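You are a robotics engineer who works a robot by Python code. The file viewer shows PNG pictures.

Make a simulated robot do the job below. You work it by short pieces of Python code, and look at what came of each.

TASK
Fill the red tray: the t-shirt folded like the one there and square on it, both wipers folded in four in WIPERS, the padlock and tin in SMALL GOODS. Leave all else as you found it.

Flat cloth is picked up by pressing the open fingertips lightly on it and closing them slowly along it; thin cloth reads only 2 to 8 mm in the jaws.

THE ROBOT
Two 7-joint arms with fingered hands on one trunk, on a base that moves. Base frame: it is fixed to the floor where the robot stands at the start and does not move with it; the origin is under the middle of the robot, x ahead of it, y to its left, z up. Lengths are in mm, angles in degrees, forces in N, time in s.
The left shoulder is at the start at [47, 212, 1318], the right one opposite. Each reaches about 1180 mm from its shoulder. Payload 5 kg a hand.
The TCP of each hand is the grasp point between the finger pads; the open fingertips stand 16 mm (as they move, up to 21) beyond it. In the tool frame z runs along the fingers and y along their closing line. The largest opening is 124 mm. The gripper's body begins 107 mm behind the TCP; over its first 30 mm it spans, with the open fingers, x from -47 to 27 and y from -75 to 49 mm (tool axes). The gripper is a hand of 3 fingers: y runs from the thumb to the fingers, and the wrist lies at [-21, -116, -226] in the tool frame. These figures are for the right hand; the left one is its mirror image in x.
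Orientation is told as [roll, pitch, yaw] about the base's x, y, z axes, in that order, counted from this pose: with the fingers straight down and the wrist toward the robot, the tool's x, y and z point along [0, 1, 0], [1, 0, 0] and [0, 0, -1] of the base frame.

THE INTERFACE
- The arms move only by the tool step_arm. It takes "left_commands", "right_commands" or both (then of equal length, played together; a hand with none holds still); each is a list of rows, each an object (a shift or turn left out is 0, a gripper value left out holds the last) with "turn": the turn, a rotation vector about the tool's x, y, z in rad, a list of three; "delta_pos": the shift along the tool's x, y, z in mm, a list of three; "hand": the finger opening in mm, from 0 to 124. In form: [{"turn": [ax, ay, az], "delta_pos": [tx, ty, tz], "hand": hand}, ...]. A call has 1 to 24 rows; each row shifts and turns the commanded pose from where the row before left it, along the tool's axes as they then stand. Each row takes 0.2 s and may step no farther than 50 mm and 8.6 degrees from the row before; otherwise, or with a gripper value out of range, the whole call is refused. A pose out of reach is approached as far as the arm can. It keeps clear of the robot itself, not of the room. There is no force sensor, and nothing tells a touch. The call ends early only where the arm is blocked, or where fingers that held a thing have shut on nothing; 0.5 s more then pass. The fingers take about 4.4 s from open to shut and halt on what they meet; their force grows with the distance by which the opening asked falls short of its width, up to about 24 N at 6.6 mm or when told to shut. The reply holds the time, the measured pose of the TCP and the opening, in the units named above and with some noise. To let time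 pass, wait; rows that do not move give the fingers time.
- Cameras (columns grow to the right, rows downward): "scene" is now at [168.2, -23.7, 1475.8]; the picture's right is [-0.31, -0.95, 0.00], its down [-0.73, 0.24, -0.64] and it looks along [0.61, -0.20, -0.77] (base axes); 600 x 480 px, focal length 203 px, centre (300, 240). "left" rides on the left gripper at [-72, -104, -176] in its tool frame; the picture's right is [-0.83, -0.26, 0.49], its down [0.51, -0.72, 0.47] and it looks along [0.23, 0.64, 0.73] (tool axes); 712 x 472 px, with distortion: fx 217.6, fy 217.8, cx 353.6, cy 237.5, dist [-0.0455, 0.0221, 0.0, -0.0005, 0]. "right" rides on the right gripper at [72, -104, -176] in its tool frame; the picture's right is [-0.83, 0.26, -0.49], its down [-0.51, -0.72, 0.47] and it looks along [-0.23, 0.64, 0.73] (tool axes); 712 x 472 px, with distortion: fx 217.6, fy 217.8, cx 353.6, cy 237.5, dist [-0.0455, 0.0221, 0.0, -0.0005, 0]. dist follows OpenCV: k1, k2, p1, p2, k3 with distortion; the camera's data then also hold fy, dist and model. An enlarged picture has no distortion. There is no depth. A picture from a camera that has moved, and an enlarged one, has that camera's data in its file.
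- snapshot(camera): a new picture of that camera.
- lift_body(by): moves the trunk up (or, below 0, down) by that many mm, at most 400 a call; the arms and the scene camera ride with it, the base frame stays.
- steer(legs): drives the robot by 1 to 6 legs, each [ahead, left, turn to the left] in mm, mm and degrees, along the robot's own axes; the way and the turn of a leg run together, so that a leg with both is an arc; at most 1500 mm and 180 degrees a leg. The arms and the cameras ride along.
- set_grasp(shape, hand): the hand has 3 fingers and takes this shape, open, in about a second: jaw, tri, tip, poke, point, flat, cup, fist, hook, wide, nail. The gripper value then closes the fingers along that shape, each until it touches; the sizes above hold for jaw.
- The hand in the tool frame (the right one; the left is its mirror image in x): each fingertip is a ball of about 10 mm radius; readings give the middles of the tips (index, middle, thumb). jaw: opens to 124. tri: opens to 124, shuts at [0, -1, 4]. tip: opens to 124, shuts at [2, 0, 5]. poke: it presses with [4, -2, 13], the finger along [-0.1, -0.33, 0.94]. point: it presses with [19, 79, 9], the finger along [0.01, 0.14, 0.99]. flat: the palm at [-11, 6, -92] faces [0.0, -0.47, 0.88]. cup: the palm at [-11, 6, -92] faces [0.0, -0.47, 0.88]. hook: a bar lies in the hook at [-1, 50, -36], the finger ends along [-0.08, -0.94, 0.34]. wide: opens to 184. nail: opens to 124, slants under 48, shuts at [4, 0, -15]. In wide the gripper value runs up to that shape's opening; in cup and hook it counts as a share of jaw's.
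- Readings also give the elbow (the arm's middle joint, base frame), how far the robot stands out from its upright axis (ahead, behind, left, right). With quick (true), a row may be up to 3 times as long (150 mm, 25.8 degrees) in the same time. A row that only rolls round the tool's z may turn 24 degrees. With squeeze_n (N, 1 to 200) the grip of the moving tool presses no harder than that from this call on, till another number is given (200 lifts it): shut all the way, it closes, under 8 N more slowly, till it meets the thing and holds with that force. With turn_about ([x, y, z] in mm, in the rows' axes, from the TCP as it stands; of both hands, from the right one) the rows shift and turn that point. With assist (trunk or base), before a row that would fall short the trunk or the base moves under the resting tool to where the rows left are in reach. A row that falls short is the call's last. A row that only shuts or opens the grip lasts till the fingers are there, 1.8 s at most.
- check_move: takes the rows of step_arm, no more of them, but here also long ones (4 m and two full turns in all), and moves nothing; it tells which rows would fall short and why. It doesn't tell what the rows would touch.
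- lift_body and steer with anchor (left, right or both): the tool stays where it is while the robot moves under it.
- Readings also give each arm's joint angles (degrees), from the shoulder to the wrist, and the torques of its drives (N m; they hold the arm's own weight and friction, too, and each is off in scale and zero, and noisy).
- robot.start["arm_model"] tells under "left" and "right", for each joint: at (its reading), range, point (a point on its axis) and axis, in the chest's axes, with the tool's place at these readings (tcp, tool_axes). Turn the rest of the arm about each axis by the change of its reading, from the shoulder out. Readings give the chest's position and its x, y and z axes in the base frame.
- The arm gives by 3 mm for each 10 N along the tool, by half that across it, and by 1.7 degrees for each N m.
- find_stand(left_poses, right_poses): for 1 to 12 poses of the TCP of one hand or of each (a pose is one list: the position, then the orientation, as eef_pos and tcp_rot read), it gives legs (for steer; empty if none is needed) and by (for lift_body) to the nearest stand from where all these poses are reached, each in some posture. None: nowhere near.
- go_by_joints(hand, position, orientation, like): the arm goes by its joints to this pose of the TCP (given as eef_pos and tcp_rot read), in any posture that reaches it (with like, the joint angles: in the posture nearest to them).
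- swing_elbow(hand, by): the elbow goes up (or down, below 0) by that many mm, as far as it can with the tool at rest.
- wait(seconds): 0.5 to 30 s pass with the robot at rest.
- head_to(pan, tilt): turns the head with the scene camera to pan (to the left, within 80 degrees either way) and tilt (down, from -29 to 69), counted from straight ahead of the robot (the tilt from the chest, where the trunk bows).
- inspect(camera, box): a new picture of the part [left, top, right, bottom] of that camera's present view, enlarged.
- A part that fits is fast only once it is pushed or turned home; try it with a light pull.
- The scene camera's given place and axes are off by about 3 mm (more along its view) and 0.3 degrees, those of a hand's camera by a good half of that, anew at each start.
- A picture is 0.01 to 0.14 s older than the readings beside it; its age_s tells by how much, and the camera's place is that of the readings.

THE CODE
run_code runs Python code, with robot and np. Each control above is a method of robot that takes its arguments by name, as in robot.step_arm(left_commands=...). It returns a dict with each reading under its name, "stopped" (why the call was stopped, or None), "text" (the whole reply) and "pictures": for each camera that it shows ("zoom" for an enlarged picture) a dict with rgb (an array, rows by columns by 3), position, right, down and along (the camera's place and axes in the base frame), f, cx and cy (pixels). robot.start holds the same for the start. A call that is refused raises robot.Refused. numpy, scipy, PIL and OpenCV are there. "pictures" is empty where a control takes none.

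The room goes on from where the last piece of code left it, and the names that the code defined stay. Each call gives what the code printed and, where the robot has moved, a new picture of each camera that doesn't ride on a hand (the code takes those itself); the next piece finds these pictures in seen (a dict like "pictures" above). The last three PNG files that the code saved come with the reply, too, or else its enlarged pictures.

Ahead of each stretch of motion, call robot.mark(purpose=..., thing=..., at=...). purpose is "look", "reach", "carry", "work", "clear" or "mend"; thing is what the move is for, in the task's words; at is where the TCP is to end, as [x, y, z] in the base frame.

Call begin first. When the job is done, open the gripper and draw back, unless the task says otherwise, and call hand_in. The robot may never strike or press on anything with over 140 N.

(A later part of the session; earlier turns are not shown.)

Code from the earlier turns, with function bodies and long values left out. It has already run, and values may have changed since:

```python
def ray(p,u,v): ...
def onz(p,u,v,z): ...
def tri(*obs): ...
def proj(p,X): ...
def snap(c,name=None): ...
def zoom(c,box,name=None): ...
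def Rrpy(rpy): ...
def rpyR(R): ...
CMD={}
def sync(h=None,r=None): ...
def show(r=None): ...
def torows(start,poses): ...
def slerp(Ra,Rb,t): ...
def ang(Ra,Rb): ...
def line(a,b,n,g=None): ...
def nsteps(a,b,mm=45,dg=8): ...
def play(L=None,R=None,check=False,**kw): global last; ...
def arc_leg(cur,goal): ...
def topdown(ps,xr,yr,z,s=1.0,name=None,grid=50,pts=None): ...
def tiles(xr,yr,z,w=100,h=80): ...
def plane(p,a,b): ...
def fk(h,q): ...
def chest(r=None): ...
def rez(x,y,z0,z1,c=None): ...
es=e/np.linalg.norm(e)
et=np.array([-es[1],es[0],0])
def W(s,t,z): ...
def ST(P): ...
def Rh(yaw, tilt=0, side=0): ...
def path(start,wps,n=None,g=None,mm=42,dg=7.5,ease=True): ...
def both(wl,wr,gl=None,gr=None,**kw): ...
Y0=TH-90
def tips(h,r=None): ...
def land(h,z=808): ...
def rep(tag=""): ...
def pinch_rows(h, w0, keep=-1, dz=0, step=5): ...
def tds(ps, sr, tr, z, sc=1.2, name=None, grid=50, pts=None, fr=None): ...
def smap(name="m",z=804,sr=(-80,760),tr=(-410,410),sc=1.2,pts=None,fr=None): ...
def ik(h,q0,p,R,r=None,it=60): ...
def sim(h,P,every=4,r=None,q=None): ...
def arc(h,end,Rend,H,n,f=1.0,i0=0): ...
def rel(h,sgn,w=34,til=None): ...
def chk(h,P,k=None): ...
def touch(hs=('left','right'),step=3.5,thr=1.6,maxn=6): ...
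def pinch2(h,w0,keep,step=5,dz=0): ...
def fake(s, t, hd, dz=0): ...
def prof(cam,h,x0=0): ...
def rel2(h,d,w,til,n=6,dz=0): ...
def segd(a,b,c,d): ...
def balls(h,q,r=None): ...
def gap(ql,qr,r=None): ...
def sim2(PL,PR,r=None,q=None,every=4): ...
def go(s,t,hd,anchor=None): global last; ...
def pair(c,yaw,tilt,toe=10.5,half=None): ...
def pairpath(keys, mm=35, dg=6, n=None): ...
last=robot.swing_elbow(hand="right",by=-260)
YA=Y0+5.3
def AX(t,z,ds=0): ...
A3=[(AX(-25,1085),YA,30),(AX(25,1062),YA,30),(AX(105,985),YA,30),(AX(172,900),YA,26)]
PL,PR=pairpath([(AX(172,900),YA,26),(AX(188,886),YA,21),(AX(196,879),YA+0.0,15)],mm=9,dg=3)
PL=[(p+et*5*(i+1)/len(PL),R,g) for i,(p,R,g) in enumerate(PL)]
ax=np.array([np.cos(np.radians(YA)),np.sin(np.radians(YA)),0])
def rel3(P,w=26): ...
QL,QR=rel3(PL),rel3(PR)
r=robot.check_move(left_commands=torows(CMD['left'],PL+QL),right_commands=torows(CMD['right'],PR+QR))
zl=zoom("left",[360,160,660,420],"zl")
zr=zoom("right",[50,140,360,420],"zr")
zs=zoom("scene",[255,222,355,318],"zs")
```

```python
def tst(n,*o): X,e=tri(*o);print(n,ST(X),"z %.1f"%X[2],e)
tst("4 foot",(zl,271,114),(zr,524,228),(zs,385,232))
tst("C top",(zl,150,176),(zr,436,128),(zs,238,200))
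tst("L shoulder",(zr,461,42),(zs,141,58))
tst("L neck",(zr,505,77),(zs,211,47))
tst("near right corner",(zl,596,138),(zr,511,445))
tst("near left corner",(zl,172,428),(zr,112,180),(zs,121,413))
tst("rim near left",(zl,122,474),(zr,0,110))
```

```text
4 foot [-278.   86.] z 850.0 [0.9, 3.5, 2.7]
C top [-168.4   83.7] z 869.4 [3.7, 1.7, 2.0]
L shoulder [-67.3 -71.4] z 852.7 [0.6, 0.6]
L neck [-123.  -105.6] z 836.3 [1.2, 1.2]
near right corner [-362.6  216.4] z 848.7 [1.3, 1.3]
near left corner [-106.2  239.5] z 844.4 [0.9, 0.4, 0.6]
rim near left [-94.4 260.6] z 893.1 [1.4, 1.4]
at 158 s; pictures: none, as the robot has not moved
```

```python
a,b=pair(AX(0,854),YA,1,toe=14,half=90)
gL=a[0]-[0,0,1];gR=b[0]+[0,0,1]
PL,PR=both([(gL+[0,0,45]-ax*15,a[1]),(gL,a[1])],[(gR+[0,0,45]-ax*15,b[1]),(gR,b[1])],mm=22)
q=sim2(PL,PR,every=20)
robot.mark(purpose="work",thing="t-shirt",at=[float(x) for x in gL+ax*17])
play(PL,PR);rep()
zl=zoom("left",[260,130,660,420],"zl");zr=zoom("right",[50,130,450,420],"zr")
```

```text
0 e 0 0 [ 41.  37. -47. 140.   4. -89.  49.] [ 39.  46. -42. 141.  11. -82.  49.] elb z 958.0 998.0 gap (43, 6, 6)
10 e 0 0 [ 50.  30. -45. 109.  22. -77.  37.] [ 51.  37. -45. 110.  27. -73.  35.] elb z 967.0 992.0 gap (47, 6, 6)
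 left cmd [1156.4   93.8  850.5] err [0.7 0.5 0.7] rot [ 0.1 -0.2  0.1] w 25.9 tipz [5.2 5.2 3.8] tq [34.48, -0.03, 15.27, 16.95, -0.42, 0.6, 0.61]
 right cmd [978.6  65.5 857.5] err [0.1 0.8 0.9] rot [-0.3  0.2 -0. ] w 26.3 tipz [5.6 4.7 3.4] tq [38.03, 12.81, 15.89, 16.62, -0.56, 1.4, 0.04]
at 161 s; pictures: scene, zl.png, zr.png
```

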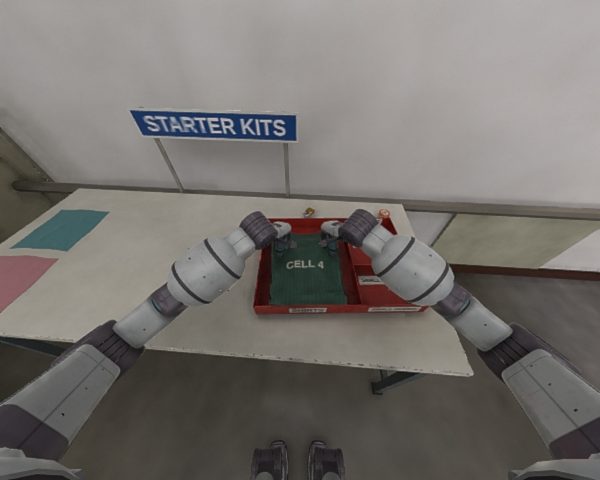

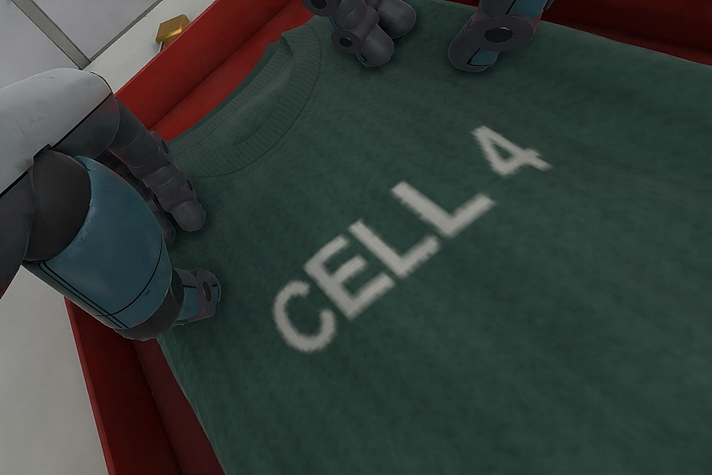

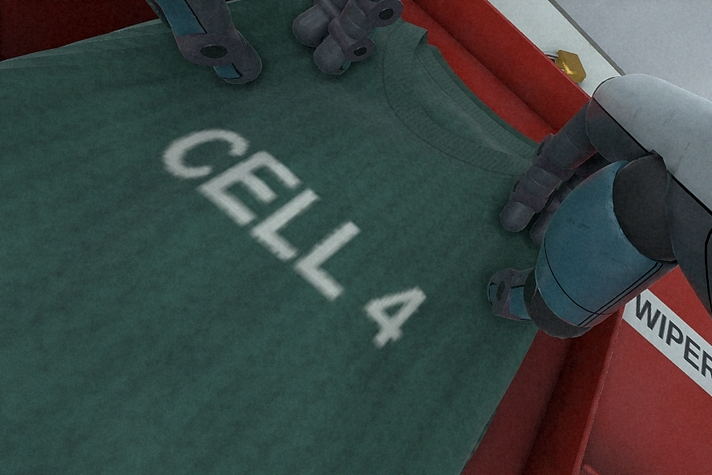

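```python
def mv(h,d,n): return line(CMD[h],(CMD[h][0]+d,CMD[h][1]),n)
PL=mv('left',np.array([0,0,-3.]),1);PR=mv('right',np.array([0,0,-3.]),1)
PL+=line(PL[-1],(PL[-1][0]+ax*15-es*1,PL[-1][1]),5);PR+=line(PR[-1],(PR[-1][0]+ax*19-es*1,PR[-1][1]),5)
play(PL,PR);rep()
T=smap(z=848,sr=(-420,20),tr=(-230,290),sc=2)
```

```text
left cmd [1157.8   78.9  847.5] err [0.3 1.1 0.8] rot [ 0.1 -0.1  0.2] w 25.2 tipz [4.9 5.2 3.8] tq [35.39, -0.51, 15.14, 15.68, -0.41, 0.55, 0.46]
 right cmd [980.6  46.6 854.5] err [1.1 1.7 1.5] rot [-0.3  0.2 -0. ] w 20.7 tipz [5.8 5.1 2.9] tq [39.44, 13.34, 16.45, 16.41, -0.66, 1.52, 0.08]
at 163 s; pictures: scene, m.png
```

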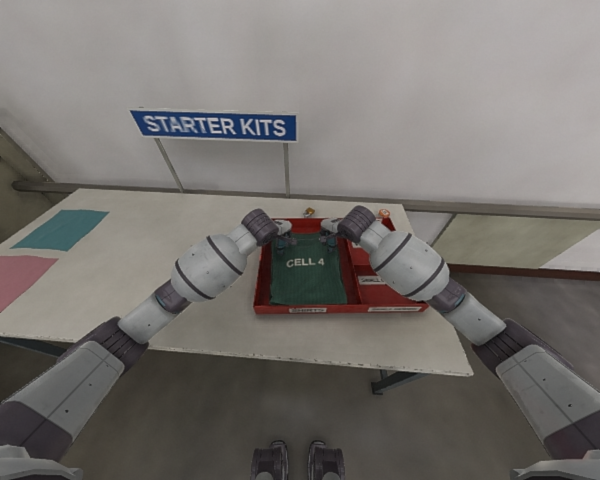

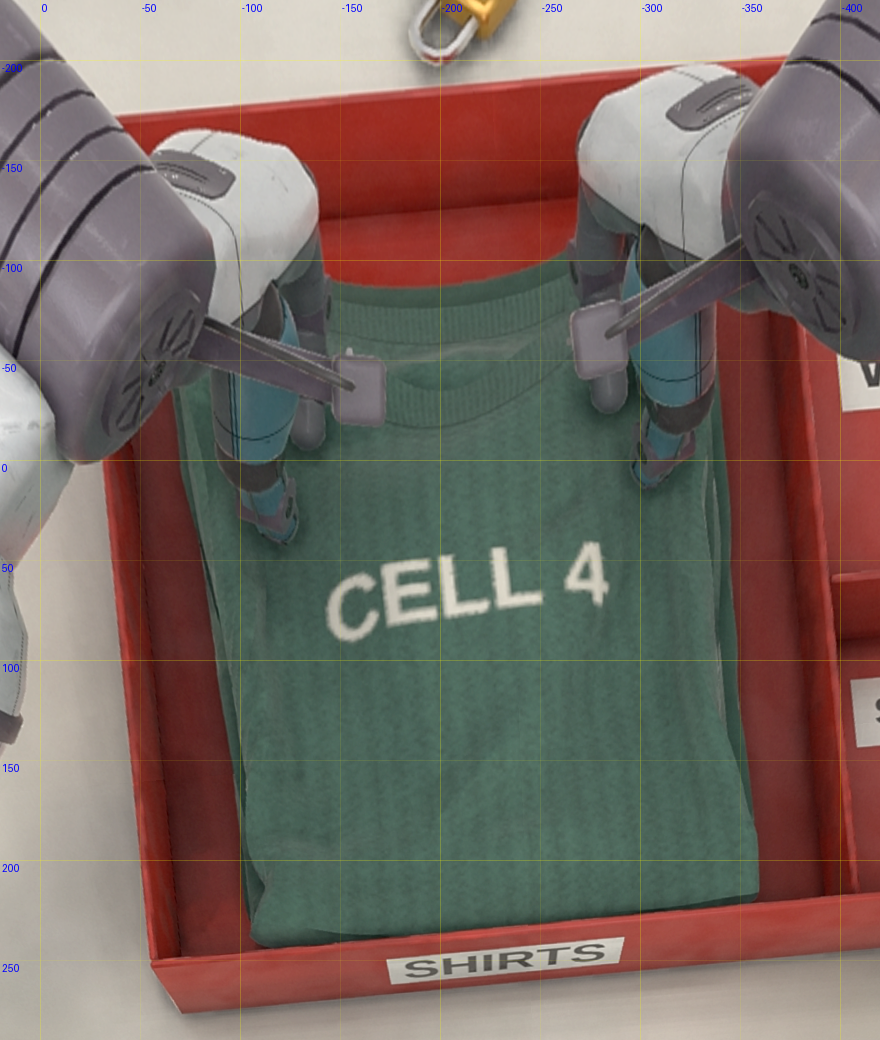

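```python
def RBp(ah,lf,z):
    b=last['robot x, y, heading'];h=np.radians(b[2]);return np.array([b[0]+ah*np.cos(h)-lf*np.sin(h),b[1]+ah*np.sin(h)+lf*np.cos(h),z])
hd=last['robot x, y, heading'][2]
PL,PR=both([(CMD['left'][0]+[0,0,55],CMD['left'][1]),(RBp(560,330,960),Rh(hd-5,0))],[(CMD['right'][0]+[0,0,55],CMD['right'][1]),(RBp(560,-330,960),Rh(hd+5,0))],36,36,mm=38)
robot.mark(purpose="clear",thing="t-shirt",at=[float(x) for x in PL[-1][0]])
chk('left',PL);chk('right',PR)
play(PL,PR);show()
T=smap(z=848,sr=(-420,20),tr=(-230,290),sc=2)
zl=zoom("left",[400,0,712,250],"zl");zr=zoom("right",[0,0,312,250],"zr")
```

```text
every row is in reach
every row is in reach
t 165.9 stopped: None base [991.7, 767.7, -81.7] chest [996.4, 738.1, 1324.2]
  left [1399.5, 262.2, 960.1] [-0.2, 0.1, -87.0] w 36.6 elb [1651.9, 750.2, 1134.2] q [28.0, 67.7, -18.1, 131.5, 44.1, -70.2, 42.4]
  right [746.8, 167.2, 961.0] [0.2, 0.0, -76.4] w 35.9 elb [358.0, 556.1, 1156.9] q [31.3, 70.6, -22.8, 131.5, 44.3, -67.9, 45.0]
at 166 s; pictures: scene, m.png, zl.png, zr.png
```

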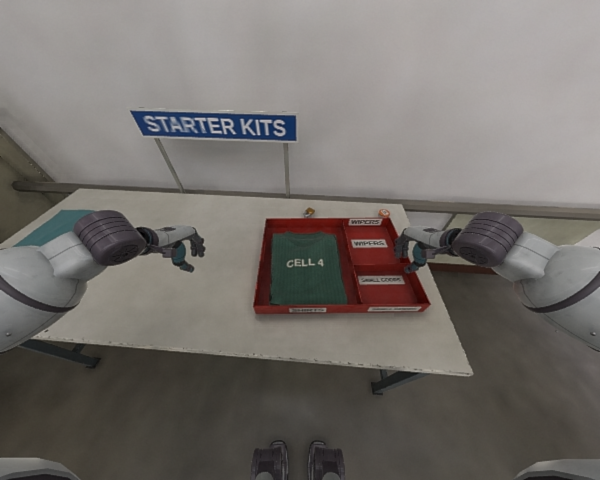

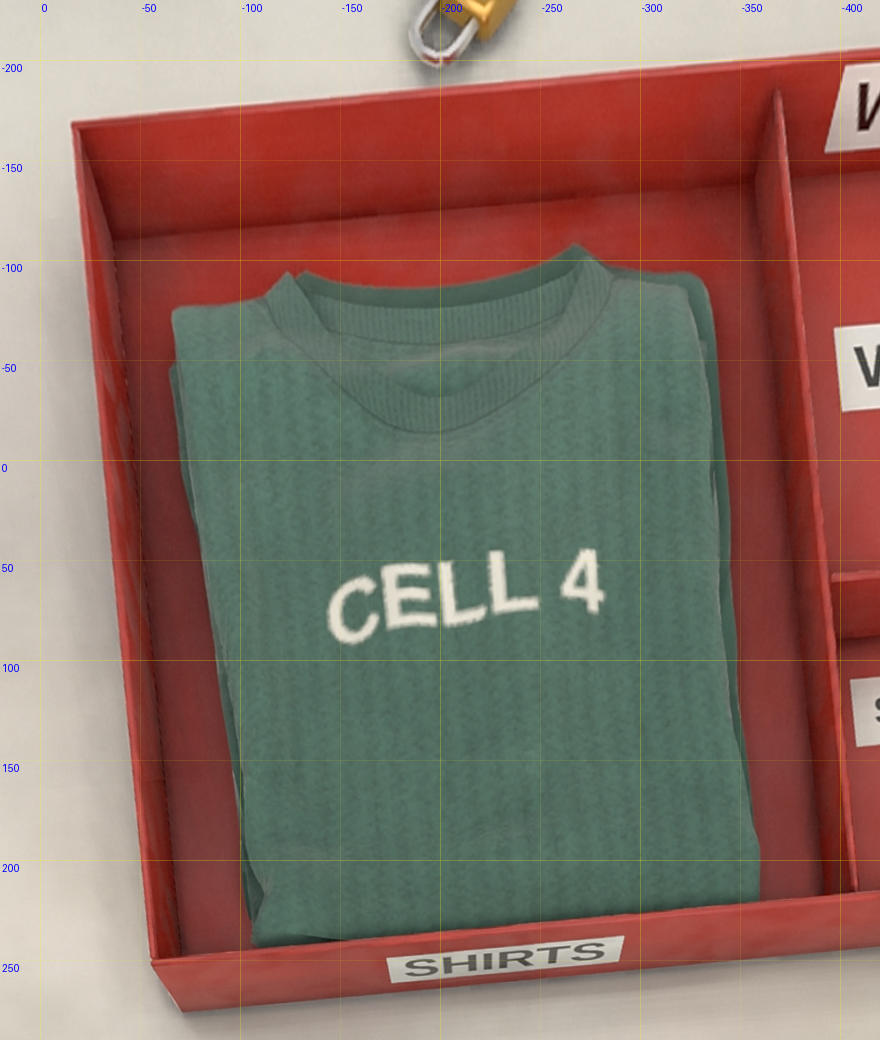

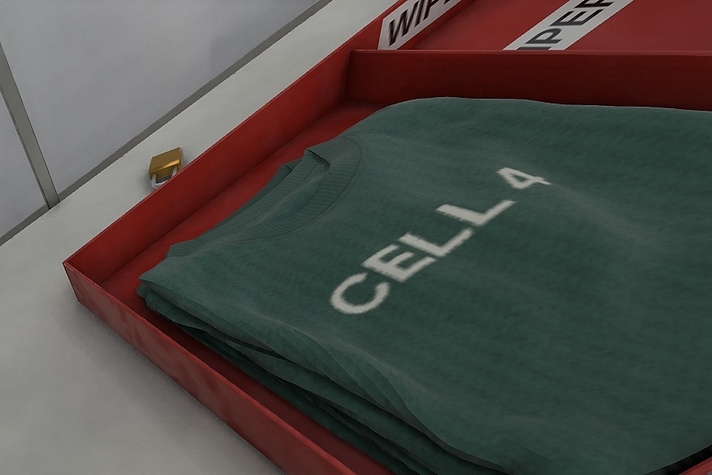

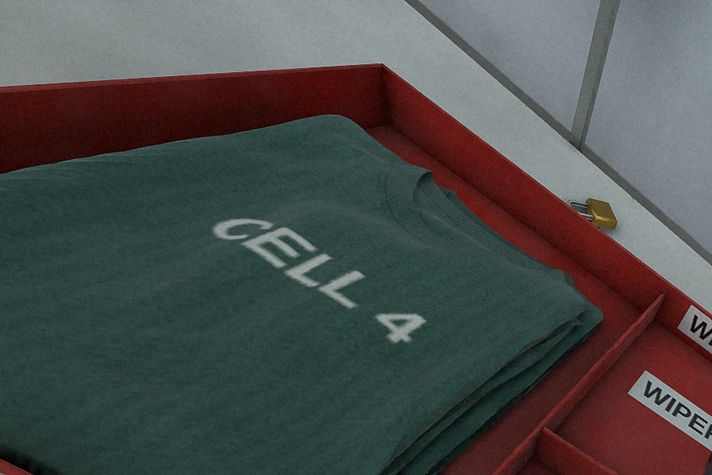

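```python
Sc=T[0]
def mp(u,v,z=848,sr=20,tr=-230,sc=2): return (Sc,)+tuple(proj(Sc,W(sr-u/sc,tr+v/sc,z))[0])
tst("my L shoulder",(zl,139,277),mp(173,310))
tst("my L neck",(zl,170,246),(zr,432,172),mp(287,272))
tst("my R neck",(zl,304,150),(zr,574,283),mp(585,256))
tst("my R shoulder",(zr,590,305),mp(686,287))
tst("smp R neck",(zr,566,271),mp(575,243))
tst("smp L neck",(zr,455,192),mp(306,270))
tst("smp R shoulder",(zr,603,316),mp(702,277))
zl2=zoom("left",[440,100,540,200],"zl2");zl3=zoom("left",[540,160,712,330],"zl3");zr3=zoom("right",[0,150,200,340],"zr3")
```

```text
my L shoulder [-65.9 -77. ] z 847.5 [1.1, 1.1]
my L neck [-119.8 -118. ] z 825.6 [0.6, 1.0, 1.6]
my R neck [-281. -142.] z 810.8 [3.2, 3.9, 6.3]
my R shoulder [-326.2 -106.3] z 830.7 [2.4, 2.4]
smp R neck [-269.9 -145.1] z 813.2 [1.5, 1.5]
smp L neck [-126.2 -140.3] z 803.4 [1.4, 1.4]
smp R shoulder [-336.6 -124.9] z 815.0 [1.1, 1.1]
at 166 s; pictures: zl2.png, zl3.png, zr3.png
```

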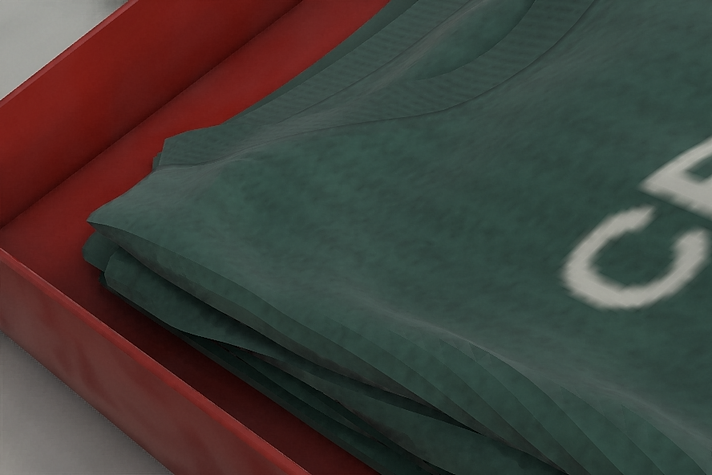

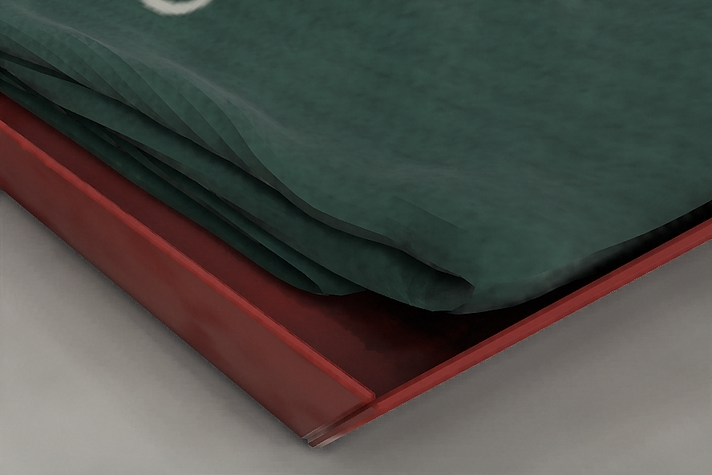

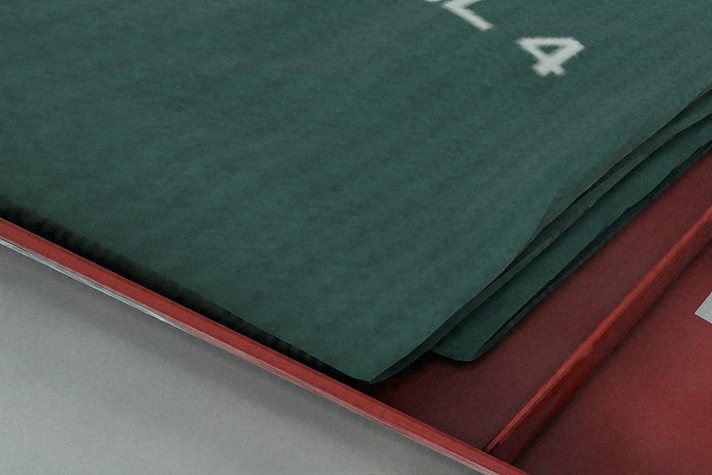

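```python
tst("smp near L",(zl3,325,293),(Sc,)+tuple(proj(Sc,W(-101,223,830))[0]))
tst("my near L",(zl3,440,311),mp(254,944))
tst("smp near R",(zr3,470,360),(Sc,)+tuple(proj(Sc,W(-362,207,830))[0]))
tst("my near R",(zr3,372,382),mp(760,905))
tst("rim near L",(zl3,377,397),mp(153,961))
tst("rim far L",(zl,66,262),(zr,384,65),mp(72,122))
tst("rim div far",(zl,350,51),(zr,663,295),mp(778,90))
tst("smp L shoulder",(zl2,84,255),(Sc,)+tuple(proj(Sc,W(-69,-82,830))[0]))
```

```text
smp near L [-98.7 212.7] z 813.9 [2.9, 2.9]
my near L [-105.8  235.2] z 837.6 [2.3, 2.3]
smp near R [-365.7  191.7] z 804.3 [3.3, 3.3]
my near R [-360.4  217.5] z 841.1 [2.1, 2.1]
rim near L [-60.9 252.5] z 859.9 [3.1, 3.1]
rim far L [ -21.3 -159. ] z 858.5 [1.3, 1.8, 2.2]
rim div far [-368.7 -192.4] z 843.0 [2.3, 1.2, 2.0]
smp L shoulder [-65.9 -93.7] z 818.1 [0.5, 0.5]
at 166 s; pictures: none, as the robot has not moved
```

```python
a,b=pair(AX(160,925),YA,7,toe=13,half=88)
PL,PR=both([a],[b],124,124,mm=22)
sim2(PL+line(PL[-1],(a[0]-[0,0,65],a[1]),1),PR+line(PR[-1],(b[0]-[0,0,65],b[1]),1),every=6)
r=robot.check_move(left_commands=torows(CMD['left'],PL),right_commands=torows(CMD['right'],PR));print(r['text'],len(PL))
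if 'fall short' not in r['text']:
    robot.mark(purpose="mend",thing="t-shirt",at=[float(x) for x in a[0]])
    play(PL,PR);show()
    L=snap("left");R=snap("right");print([ST(x) for x in tips('left')],[ST(x) for x in tips('right')],tips('left')[:,2],tips('right')[:,2])
    tds([L],(-330,-30),(120,320),857,3,"tl",pts=land('left'));tds([R],(-430,-130),(100,300),864,3,"tr",pts=land('right'))
```

```text
0 e 0 0 [ 29.  66. -19. 132.  42. -72.  43.] [ 32.  69. -23. 132.  43. -69.  45.] elb z 1123.0 1148.0 gap (473, 6, 6)
6 e 0 0 [ 36.  51. -31. 137.  27. -82.  45.] [ 36.  57. -32. 137.  31. -77.  46.] elb z 1027.0 1065.0 gap (264, 6, 6)
12 e 0 0 [ 40.  37. -44. 137.  12. -90.  46.] [ 39.  46. -41. 138.  18. -83.  46.] elb z 955.0 997.0 gap (56, 6, 6)
14 e 0 0 [ 35.  37. -48. 132.   5. -82.  47.] [ 34.  45. -44. 134.  11. -76.  46.] elb z 942.0 979.0 gap (39, 6, 6)
every row is in reach
left fingertips at the last pose, as now bent (base frame): [[1119.0, 226.0, 921.0], [1143.0, 224.0, 921.0], [1131.0, 281.0, 916.0]]
right fingertips at the last pose, as now bent (base frame): [[974.0, 203.0, 926.0], [952.0, 194.0, 927.0], [946.0, 250.0, 922.0]] 14
t 169.1 stopped: None base [991.7, 767.7, -81.7] chest [996.4, 738.4, 1324.7]
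  left [1128.7, 252.8, 922.5] [1.6, -6.7, -93.9] w 119.9 elb [1487.0, 620.0, 950.2] q [39.9, 35.5, -45.3, 136.9, 10.3, -90.4, 46.0]
  right [956.4, 224.9, 928.7] [-1.8, -6.5, -67.9] w 118.8 elb [497.9, 492.0, 993.0] q [39.8, 44.4, -42.3, 138.3, 17.5, -84.4, 46.1]
[array([-159.4,   99.5]), array([-134.5,   95.9]), array([-131. ,  239.3])] [array([-283.9,   87.4]), array([-307.7,   80. ]), array([-337. ,  219.5])] [926.7 926.4 912.1] [933.2 931.5 919.1]
at 169 s; pictures: scene, tl.png, tr.png
```

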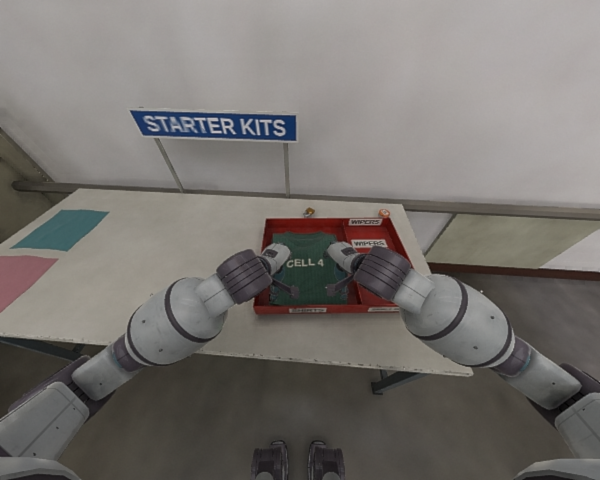

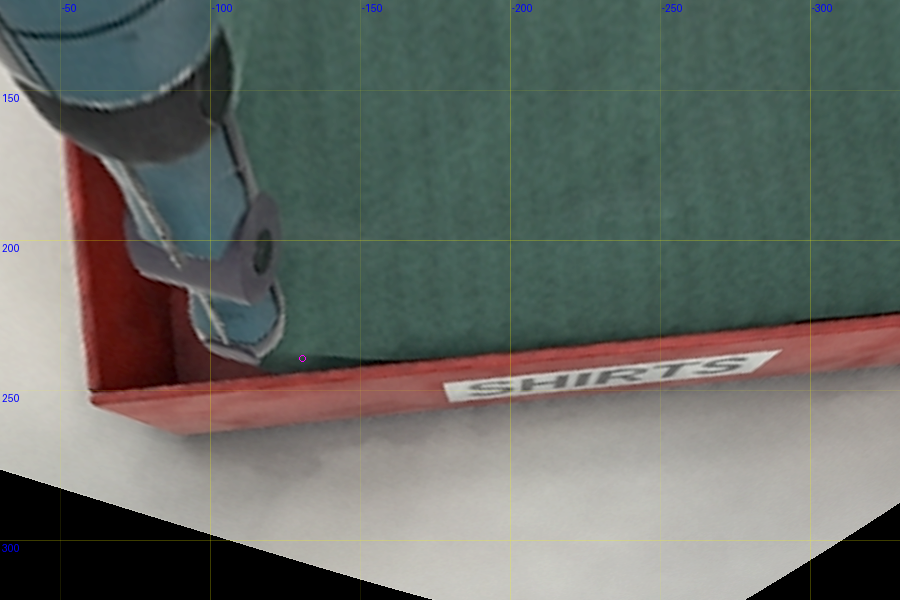

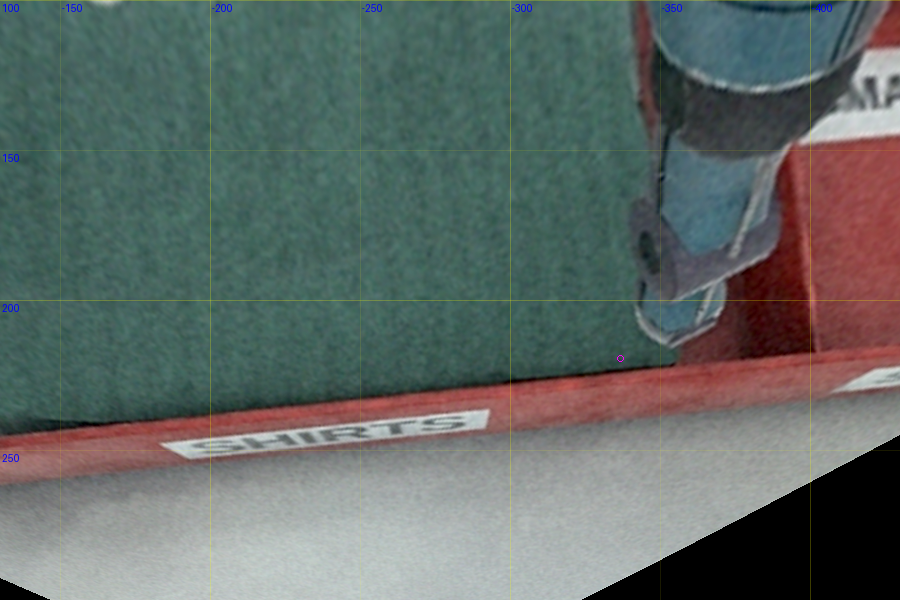

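```python
def seq(h):
    p,R=CMD[h];d=ax*10
    P=path(CMD[h],[(p+d+[0,0,-25],R),(p+d+[0,0,-77],R)],mm=14)
    return P+path(P[-1][:2],[(P[-1][0]+ax*30,R)],mm=6)
PL,PR=seq('left'),seq('right')
robot.mark(purpose="mend",thing="t-shirt",at=[float(x) for x in PL[-1][0]])
play(PL,PR);rep()
zl=zoom("left",[300,150,712,440],"zl");zr=zoom("right",[0,150,412,440],"zr")
T=smap(z=848,sr=(-420,20),tr=(-230,290),sc=2)
```

```text
left cmd [1135.4  212.6  845.5] err [-0.6  1.   4.6] rot [-0.1  0.9  0.2] w 119.1 tipz [4.2 4.9 5.2] tq [19.78, 2.39, 9.37, 14.61, 0.28, -0.61, 0.42]
 right cmd [961.6 185.  850.5] err [0.4 1.  2.7] rot [-0.2  0.2 -0. ] w 118.8 tipz [3.3 5.7 1.5] tq [26.38, 16.67, 12.98, 17.13, -0.97, 1.42, 0.15]
at 173 s; pictures: scene, zl.png, zr.png, m.png
```

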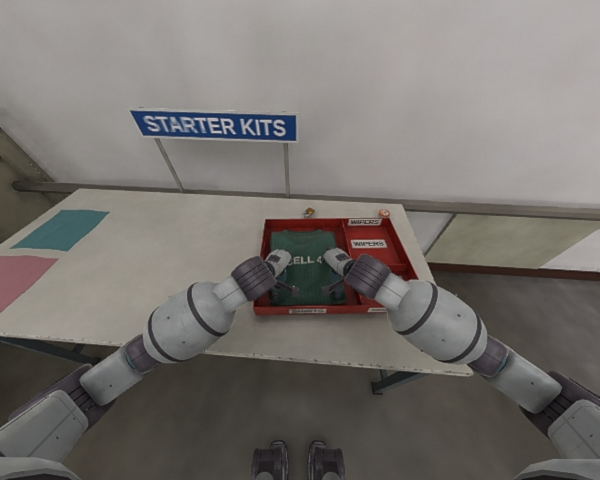

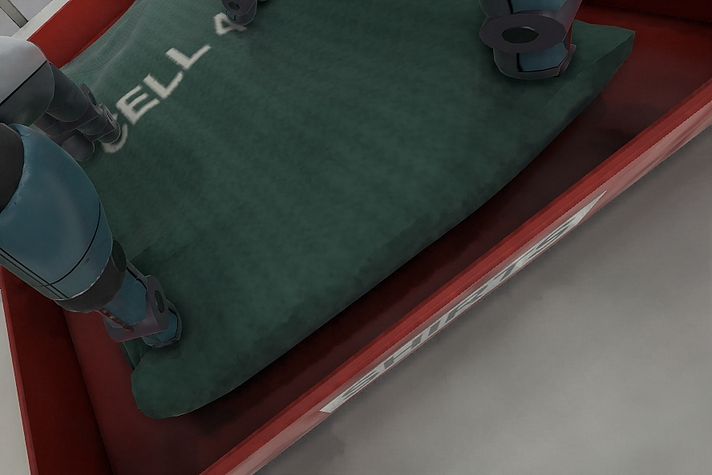

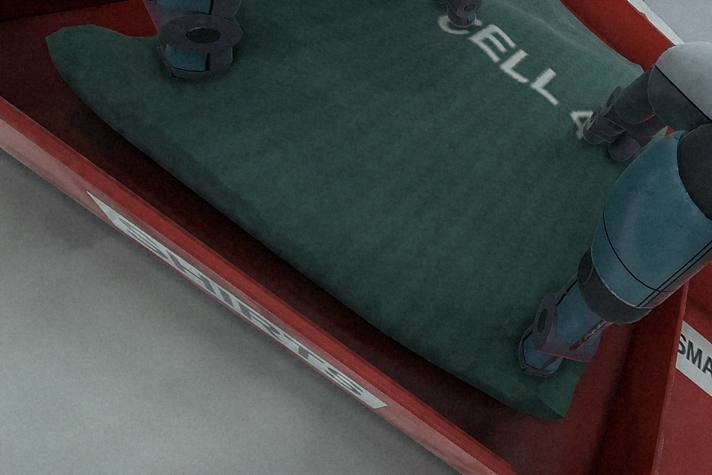

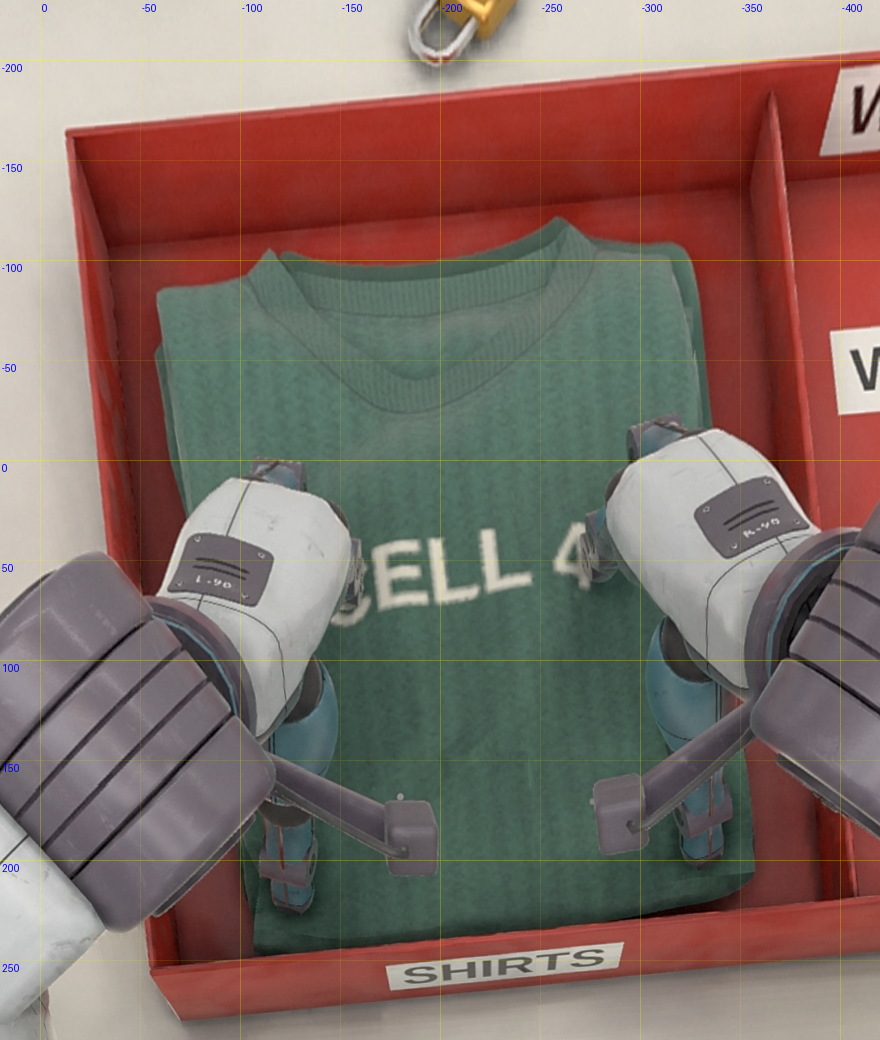

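```python
PL=path(CMD['left'],[(CMD['left'][0]+[0,0,62],CMD['left'][1])],mm=18);PR=path(CMD['right'],[(CMD['right'][0]+[0,0,62],CMD['right'][1])],mm=18)
play(PL,PR);rep()
zl=zoom("left",[300,130,712,440],"zl");zr=zoom("right",[0,130,412,440],"zr")
T=smap(z=848,sr=(-420,20),tr=(-230,290),sc=2);Sc=T[0]
```

```text
left cmd [1135.4  212.6  907.5] err [0.8 1.2 0.4] rot [0.  0.1 0.1] w 119.1 tipz [4.2 4.9 1.8] tq [26.24, 0.39, 13.19, 15.81, -0.71, 0.51, 0.59]
 right cmd [961.6 185.  912.5] err [0.2 0.8 1.2] rot [-0.2  0.  -0. ] w 118.0 tipz [3.3 5.7 2.1] tq [29.01, 16.16, 13.74, 15.61, -0.81, 1.22, 0.06]
at 175 s; pictures: scene, zl.png, zr.png, m.png
```

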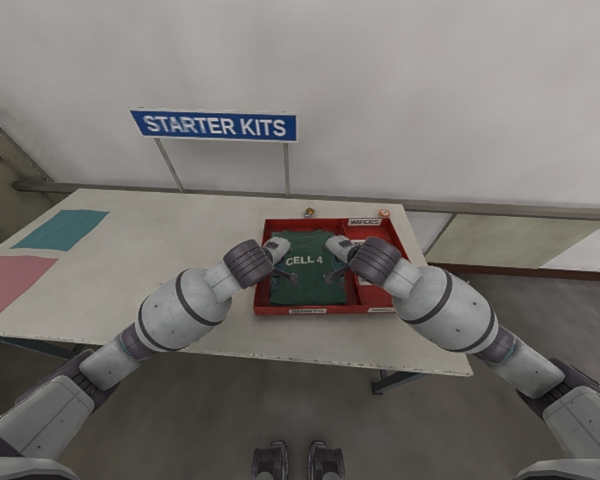

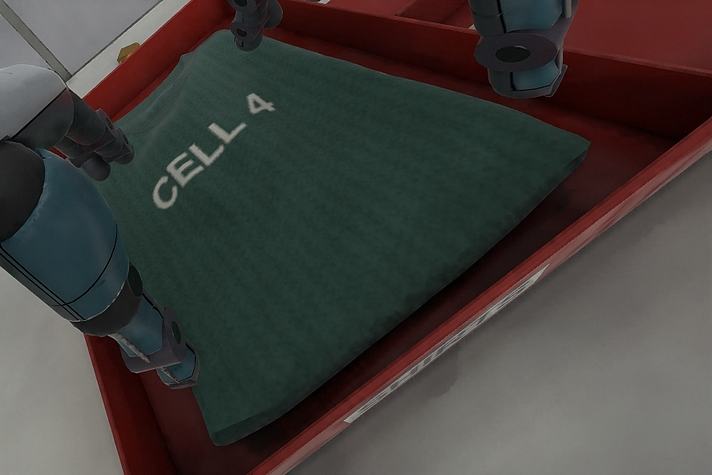

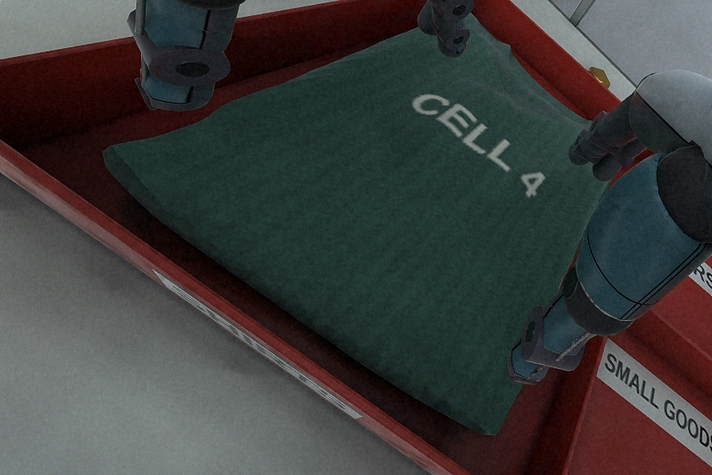

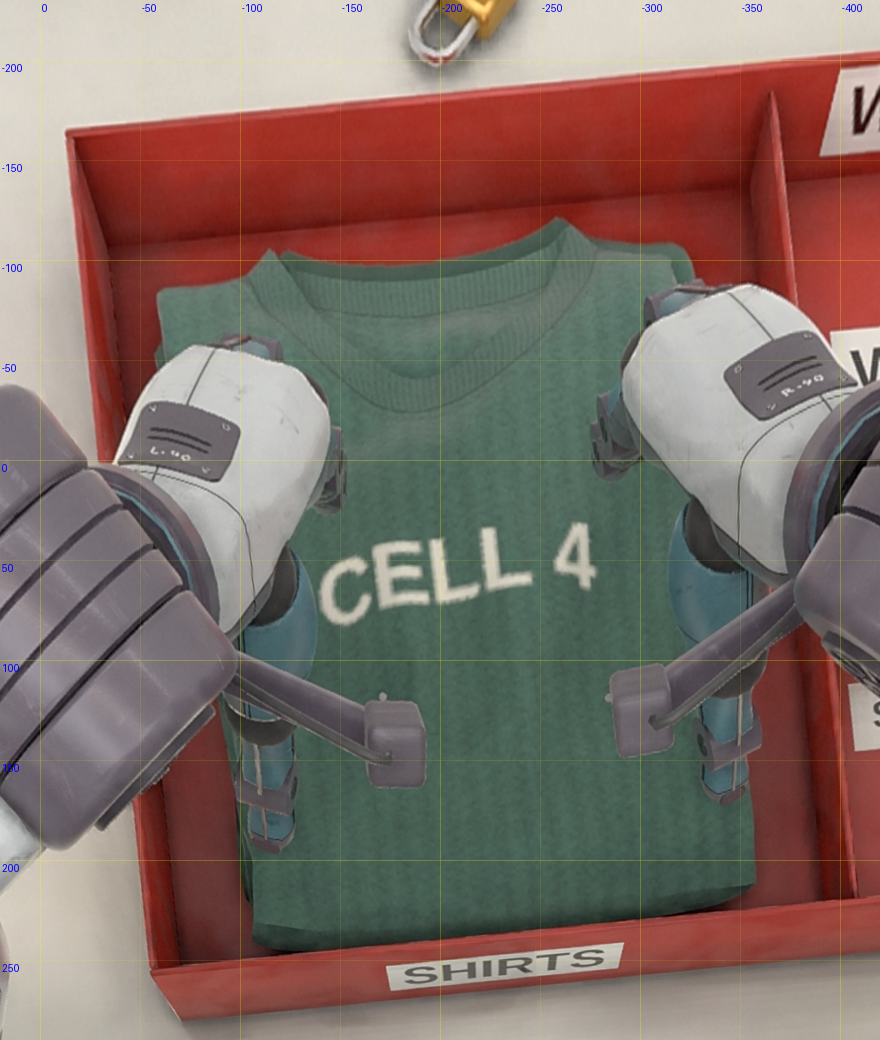

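```python
tst("my near L",(zl,217,445),(zr,104,152),mp(254,942))
tst("my near R",(zl,591,143),(zr,495,434),mp(755,882))
tst("C",(zl,163,176),(zr,441,99),mp(358,565))
tds([zl],(-400,-60),(150,290),830,3,"tl");tds([zr],(-400,-60),(150,290),837,3,"tr")
z5=zoom("scene",[262,275,302,315],"z5")
```

```text
my near L [-103.5  231.2] z 832.2 [2.0, 3.5, 2.6]
my near R [-362.2  201.7] z 835.2 [1.1, 2.6, 3.3]
C [-163.1   62.8] z 864.4 [2.3, 0.6, 2.8]
at 175 s; pictures: tl.png, tr.png, z5.png
```

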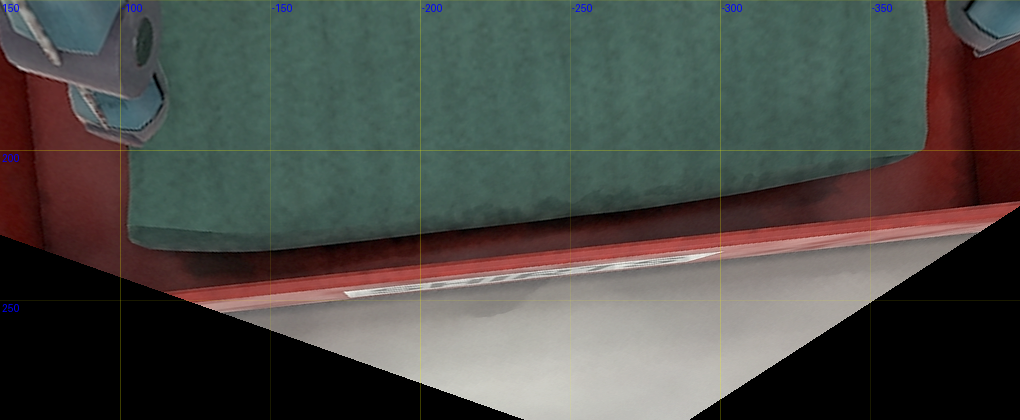

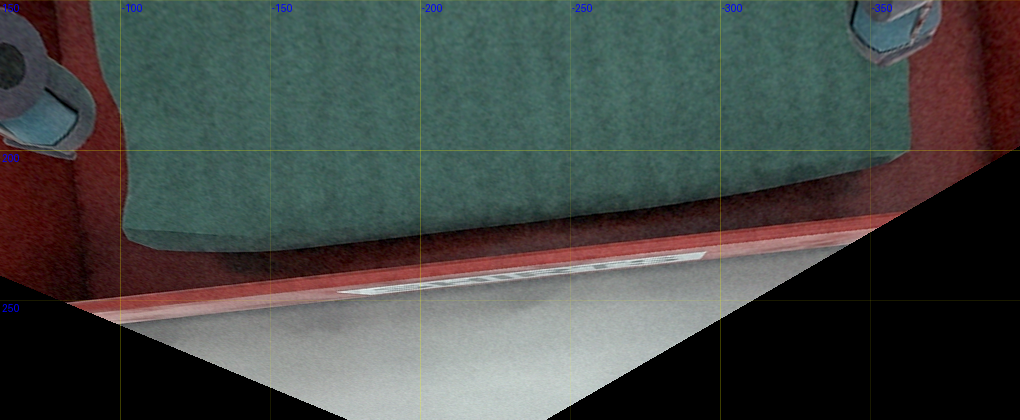

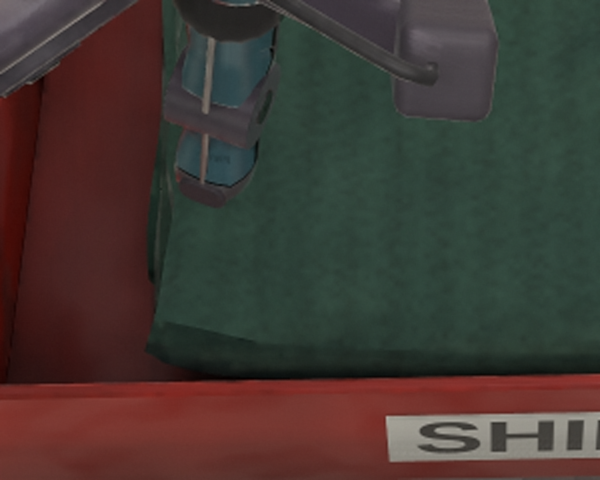

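```python
YB=Y0+7;axb=np.array([np.cos(np.radians(YB)),np.sin(np.radians(YB)),0])
a,b=pair(W(-200,-37,851),YB,1,toe=12,half=90)
gL=a[0]-[0,0,1];gR=b[0]+[0,0,1]
PL,PR=both([(gL+[0,0,48]-axb*12,a[1]),(gL,a[1])],[(gR+[0,0,48]-axb*12,b[1]),(gR,b[1])],44,44,mm=15)
q=sim2(PL,PR,every=20);print(len(PL))
robot.mark(purpose="mend",thing="t-shirt",at=[float(x) for x in gL])
play(PL,PR);rep();touch(thr=2.2,maxn=5)
zl=zoom("left",[260,130,660,420],"zl");zr=zoom("right",[50,130,450,420],"zr")
```

```text
0 e 0 0 [ 42.  35. -45. 130.  12. -86.  44.] [ 42.  42. -42. 131.  19. -80.  43.] elb z 954.0 988.0 gap (39, 6, 6)
14 e 0 0 [ 51.  28. -43. 104.  20. -77.  37.] [ 53.  33. -44. 104.  27. -72.  32.] elb z 965.0 988.0 gap (39, 6, 6)
15
 left cmd [1171.3   60.3  847.5] err [-0.2  1.   0. ] rot [ 0.2  0.2 -0. ] w 44.4 tipz [4.9 5.  3.1] tq [35.48, 0.13, 14.46, 17.15, -0.36, 0.53, 0.69]
 right cmd [994.5  26.8 854.5] err [0.4 1.  0.7] rot [-0.2 -0.  -0.2] w 43.3 tipz [5.3 3.8 3.7] tq [40.82, 10.9, 15.68, 16.67, -0.47, 1.22, 0.05]
touch left cmd [1171.3   60.3  842. ] err [-0.5  1.6  2.9] rot [ 0.2 -0.  -0. ] w 45.9 tipz [4.9 4.9 3.5] tq [32.18, 0.35, 12.28, 14.07, 0.14, -0.03, 0.51]
touch right cmd [994.5  26.8 849. ] err [0.5 1.2 2.3] rot [-0.2 -0.  -0.1] w 42.2 tipz [5.6 4.5 4.2] tq [38.85, 11.25, 14.41, 14.24, -0.58, 0.88, -0.02]
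at 180 s; pictures: scene, zl.png, zr.png
```

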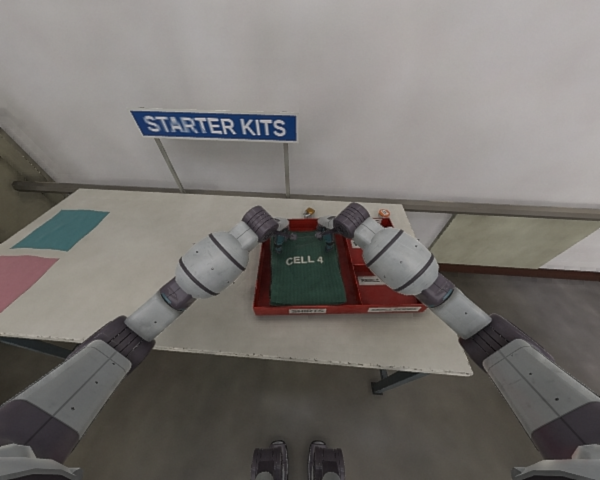

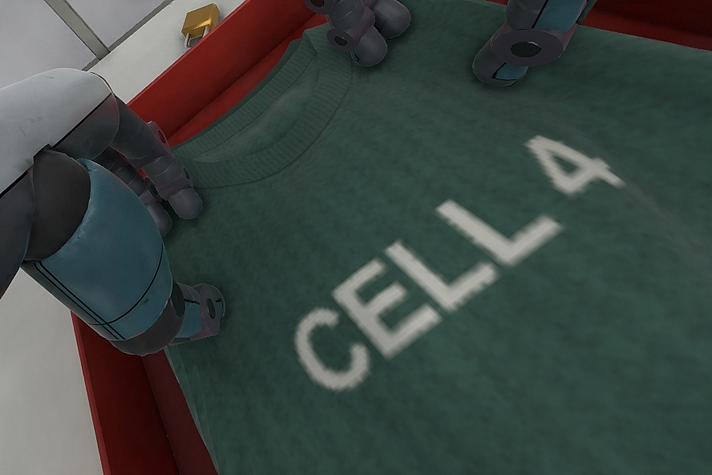

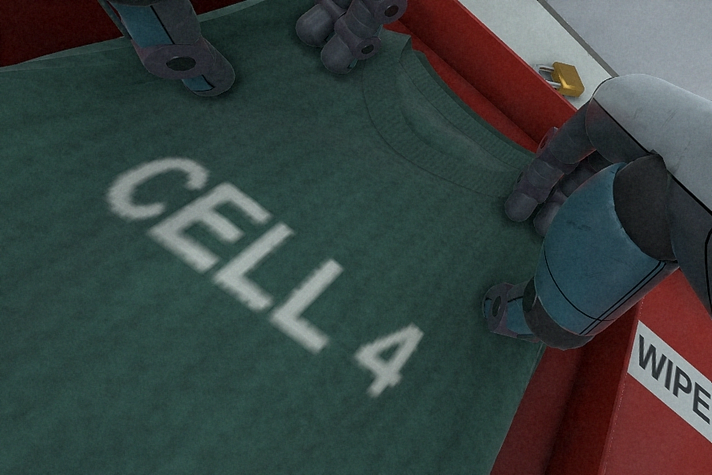

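```python
PL,PR=pinch_rows('left',44,0,dz=-1),pinch_rows('right',44,0,dz=-1.5)
play(PL,PR);rep("shut")
play(mv('left',np.array([0,0,20.]),3),mv('right',np.array([0,0,20.]),3));rep("up")
zl=zoom("left",[260,130,712,472],"zl");zr=zoom("right",[0,130,450,472],"zr")
T=smap(z=848,sr=(-420,20),tr=(-230,290),sc=2);Sc=T[0]
```

```text
shut left cmd [1171.3   60.3  841. ] err [-0.9  1.4  2.6] rot [ 0.1 -0.  -0. ] w 6.7 tipz [3.6 1.9 1. ] tq [33.18, 0.36, 13.2, 14.29, -0.2, -0.15, 0.43]
shut right cmd [994.5  26.8 847.5] err [0.5 1.7 2.5] rot [-0.2 -0.1 -0.1] w 7.8 tipz [4.5 4.2 0.7] tq [38.73, 11.59, 14.64, 14.81, -0.45, 0.68, 0.03]
up left cmd [1171.3   60.3  861. ] err [-0.9  2.  -0.1] rot [ 0.2  0.1 -0. ] w 5.5 tipz [3.6 2.8 1.6] tq [37.23, -0.87, 15.25, 16.16, -0.32, 0.41, 0.5]
up right cmd [994.5  26.8 867.5] err [0.1 0.7 0.9] rot [-0.2 -0.  -0.2] w 5.2 tipz [4.5 2.8 0.9] tq [42.51, 9.66, 16.11, 16.65, -0.5, 1.32, 0.06]
at 186 s; pictures: scene, zl.png, zr.png, m.png
```

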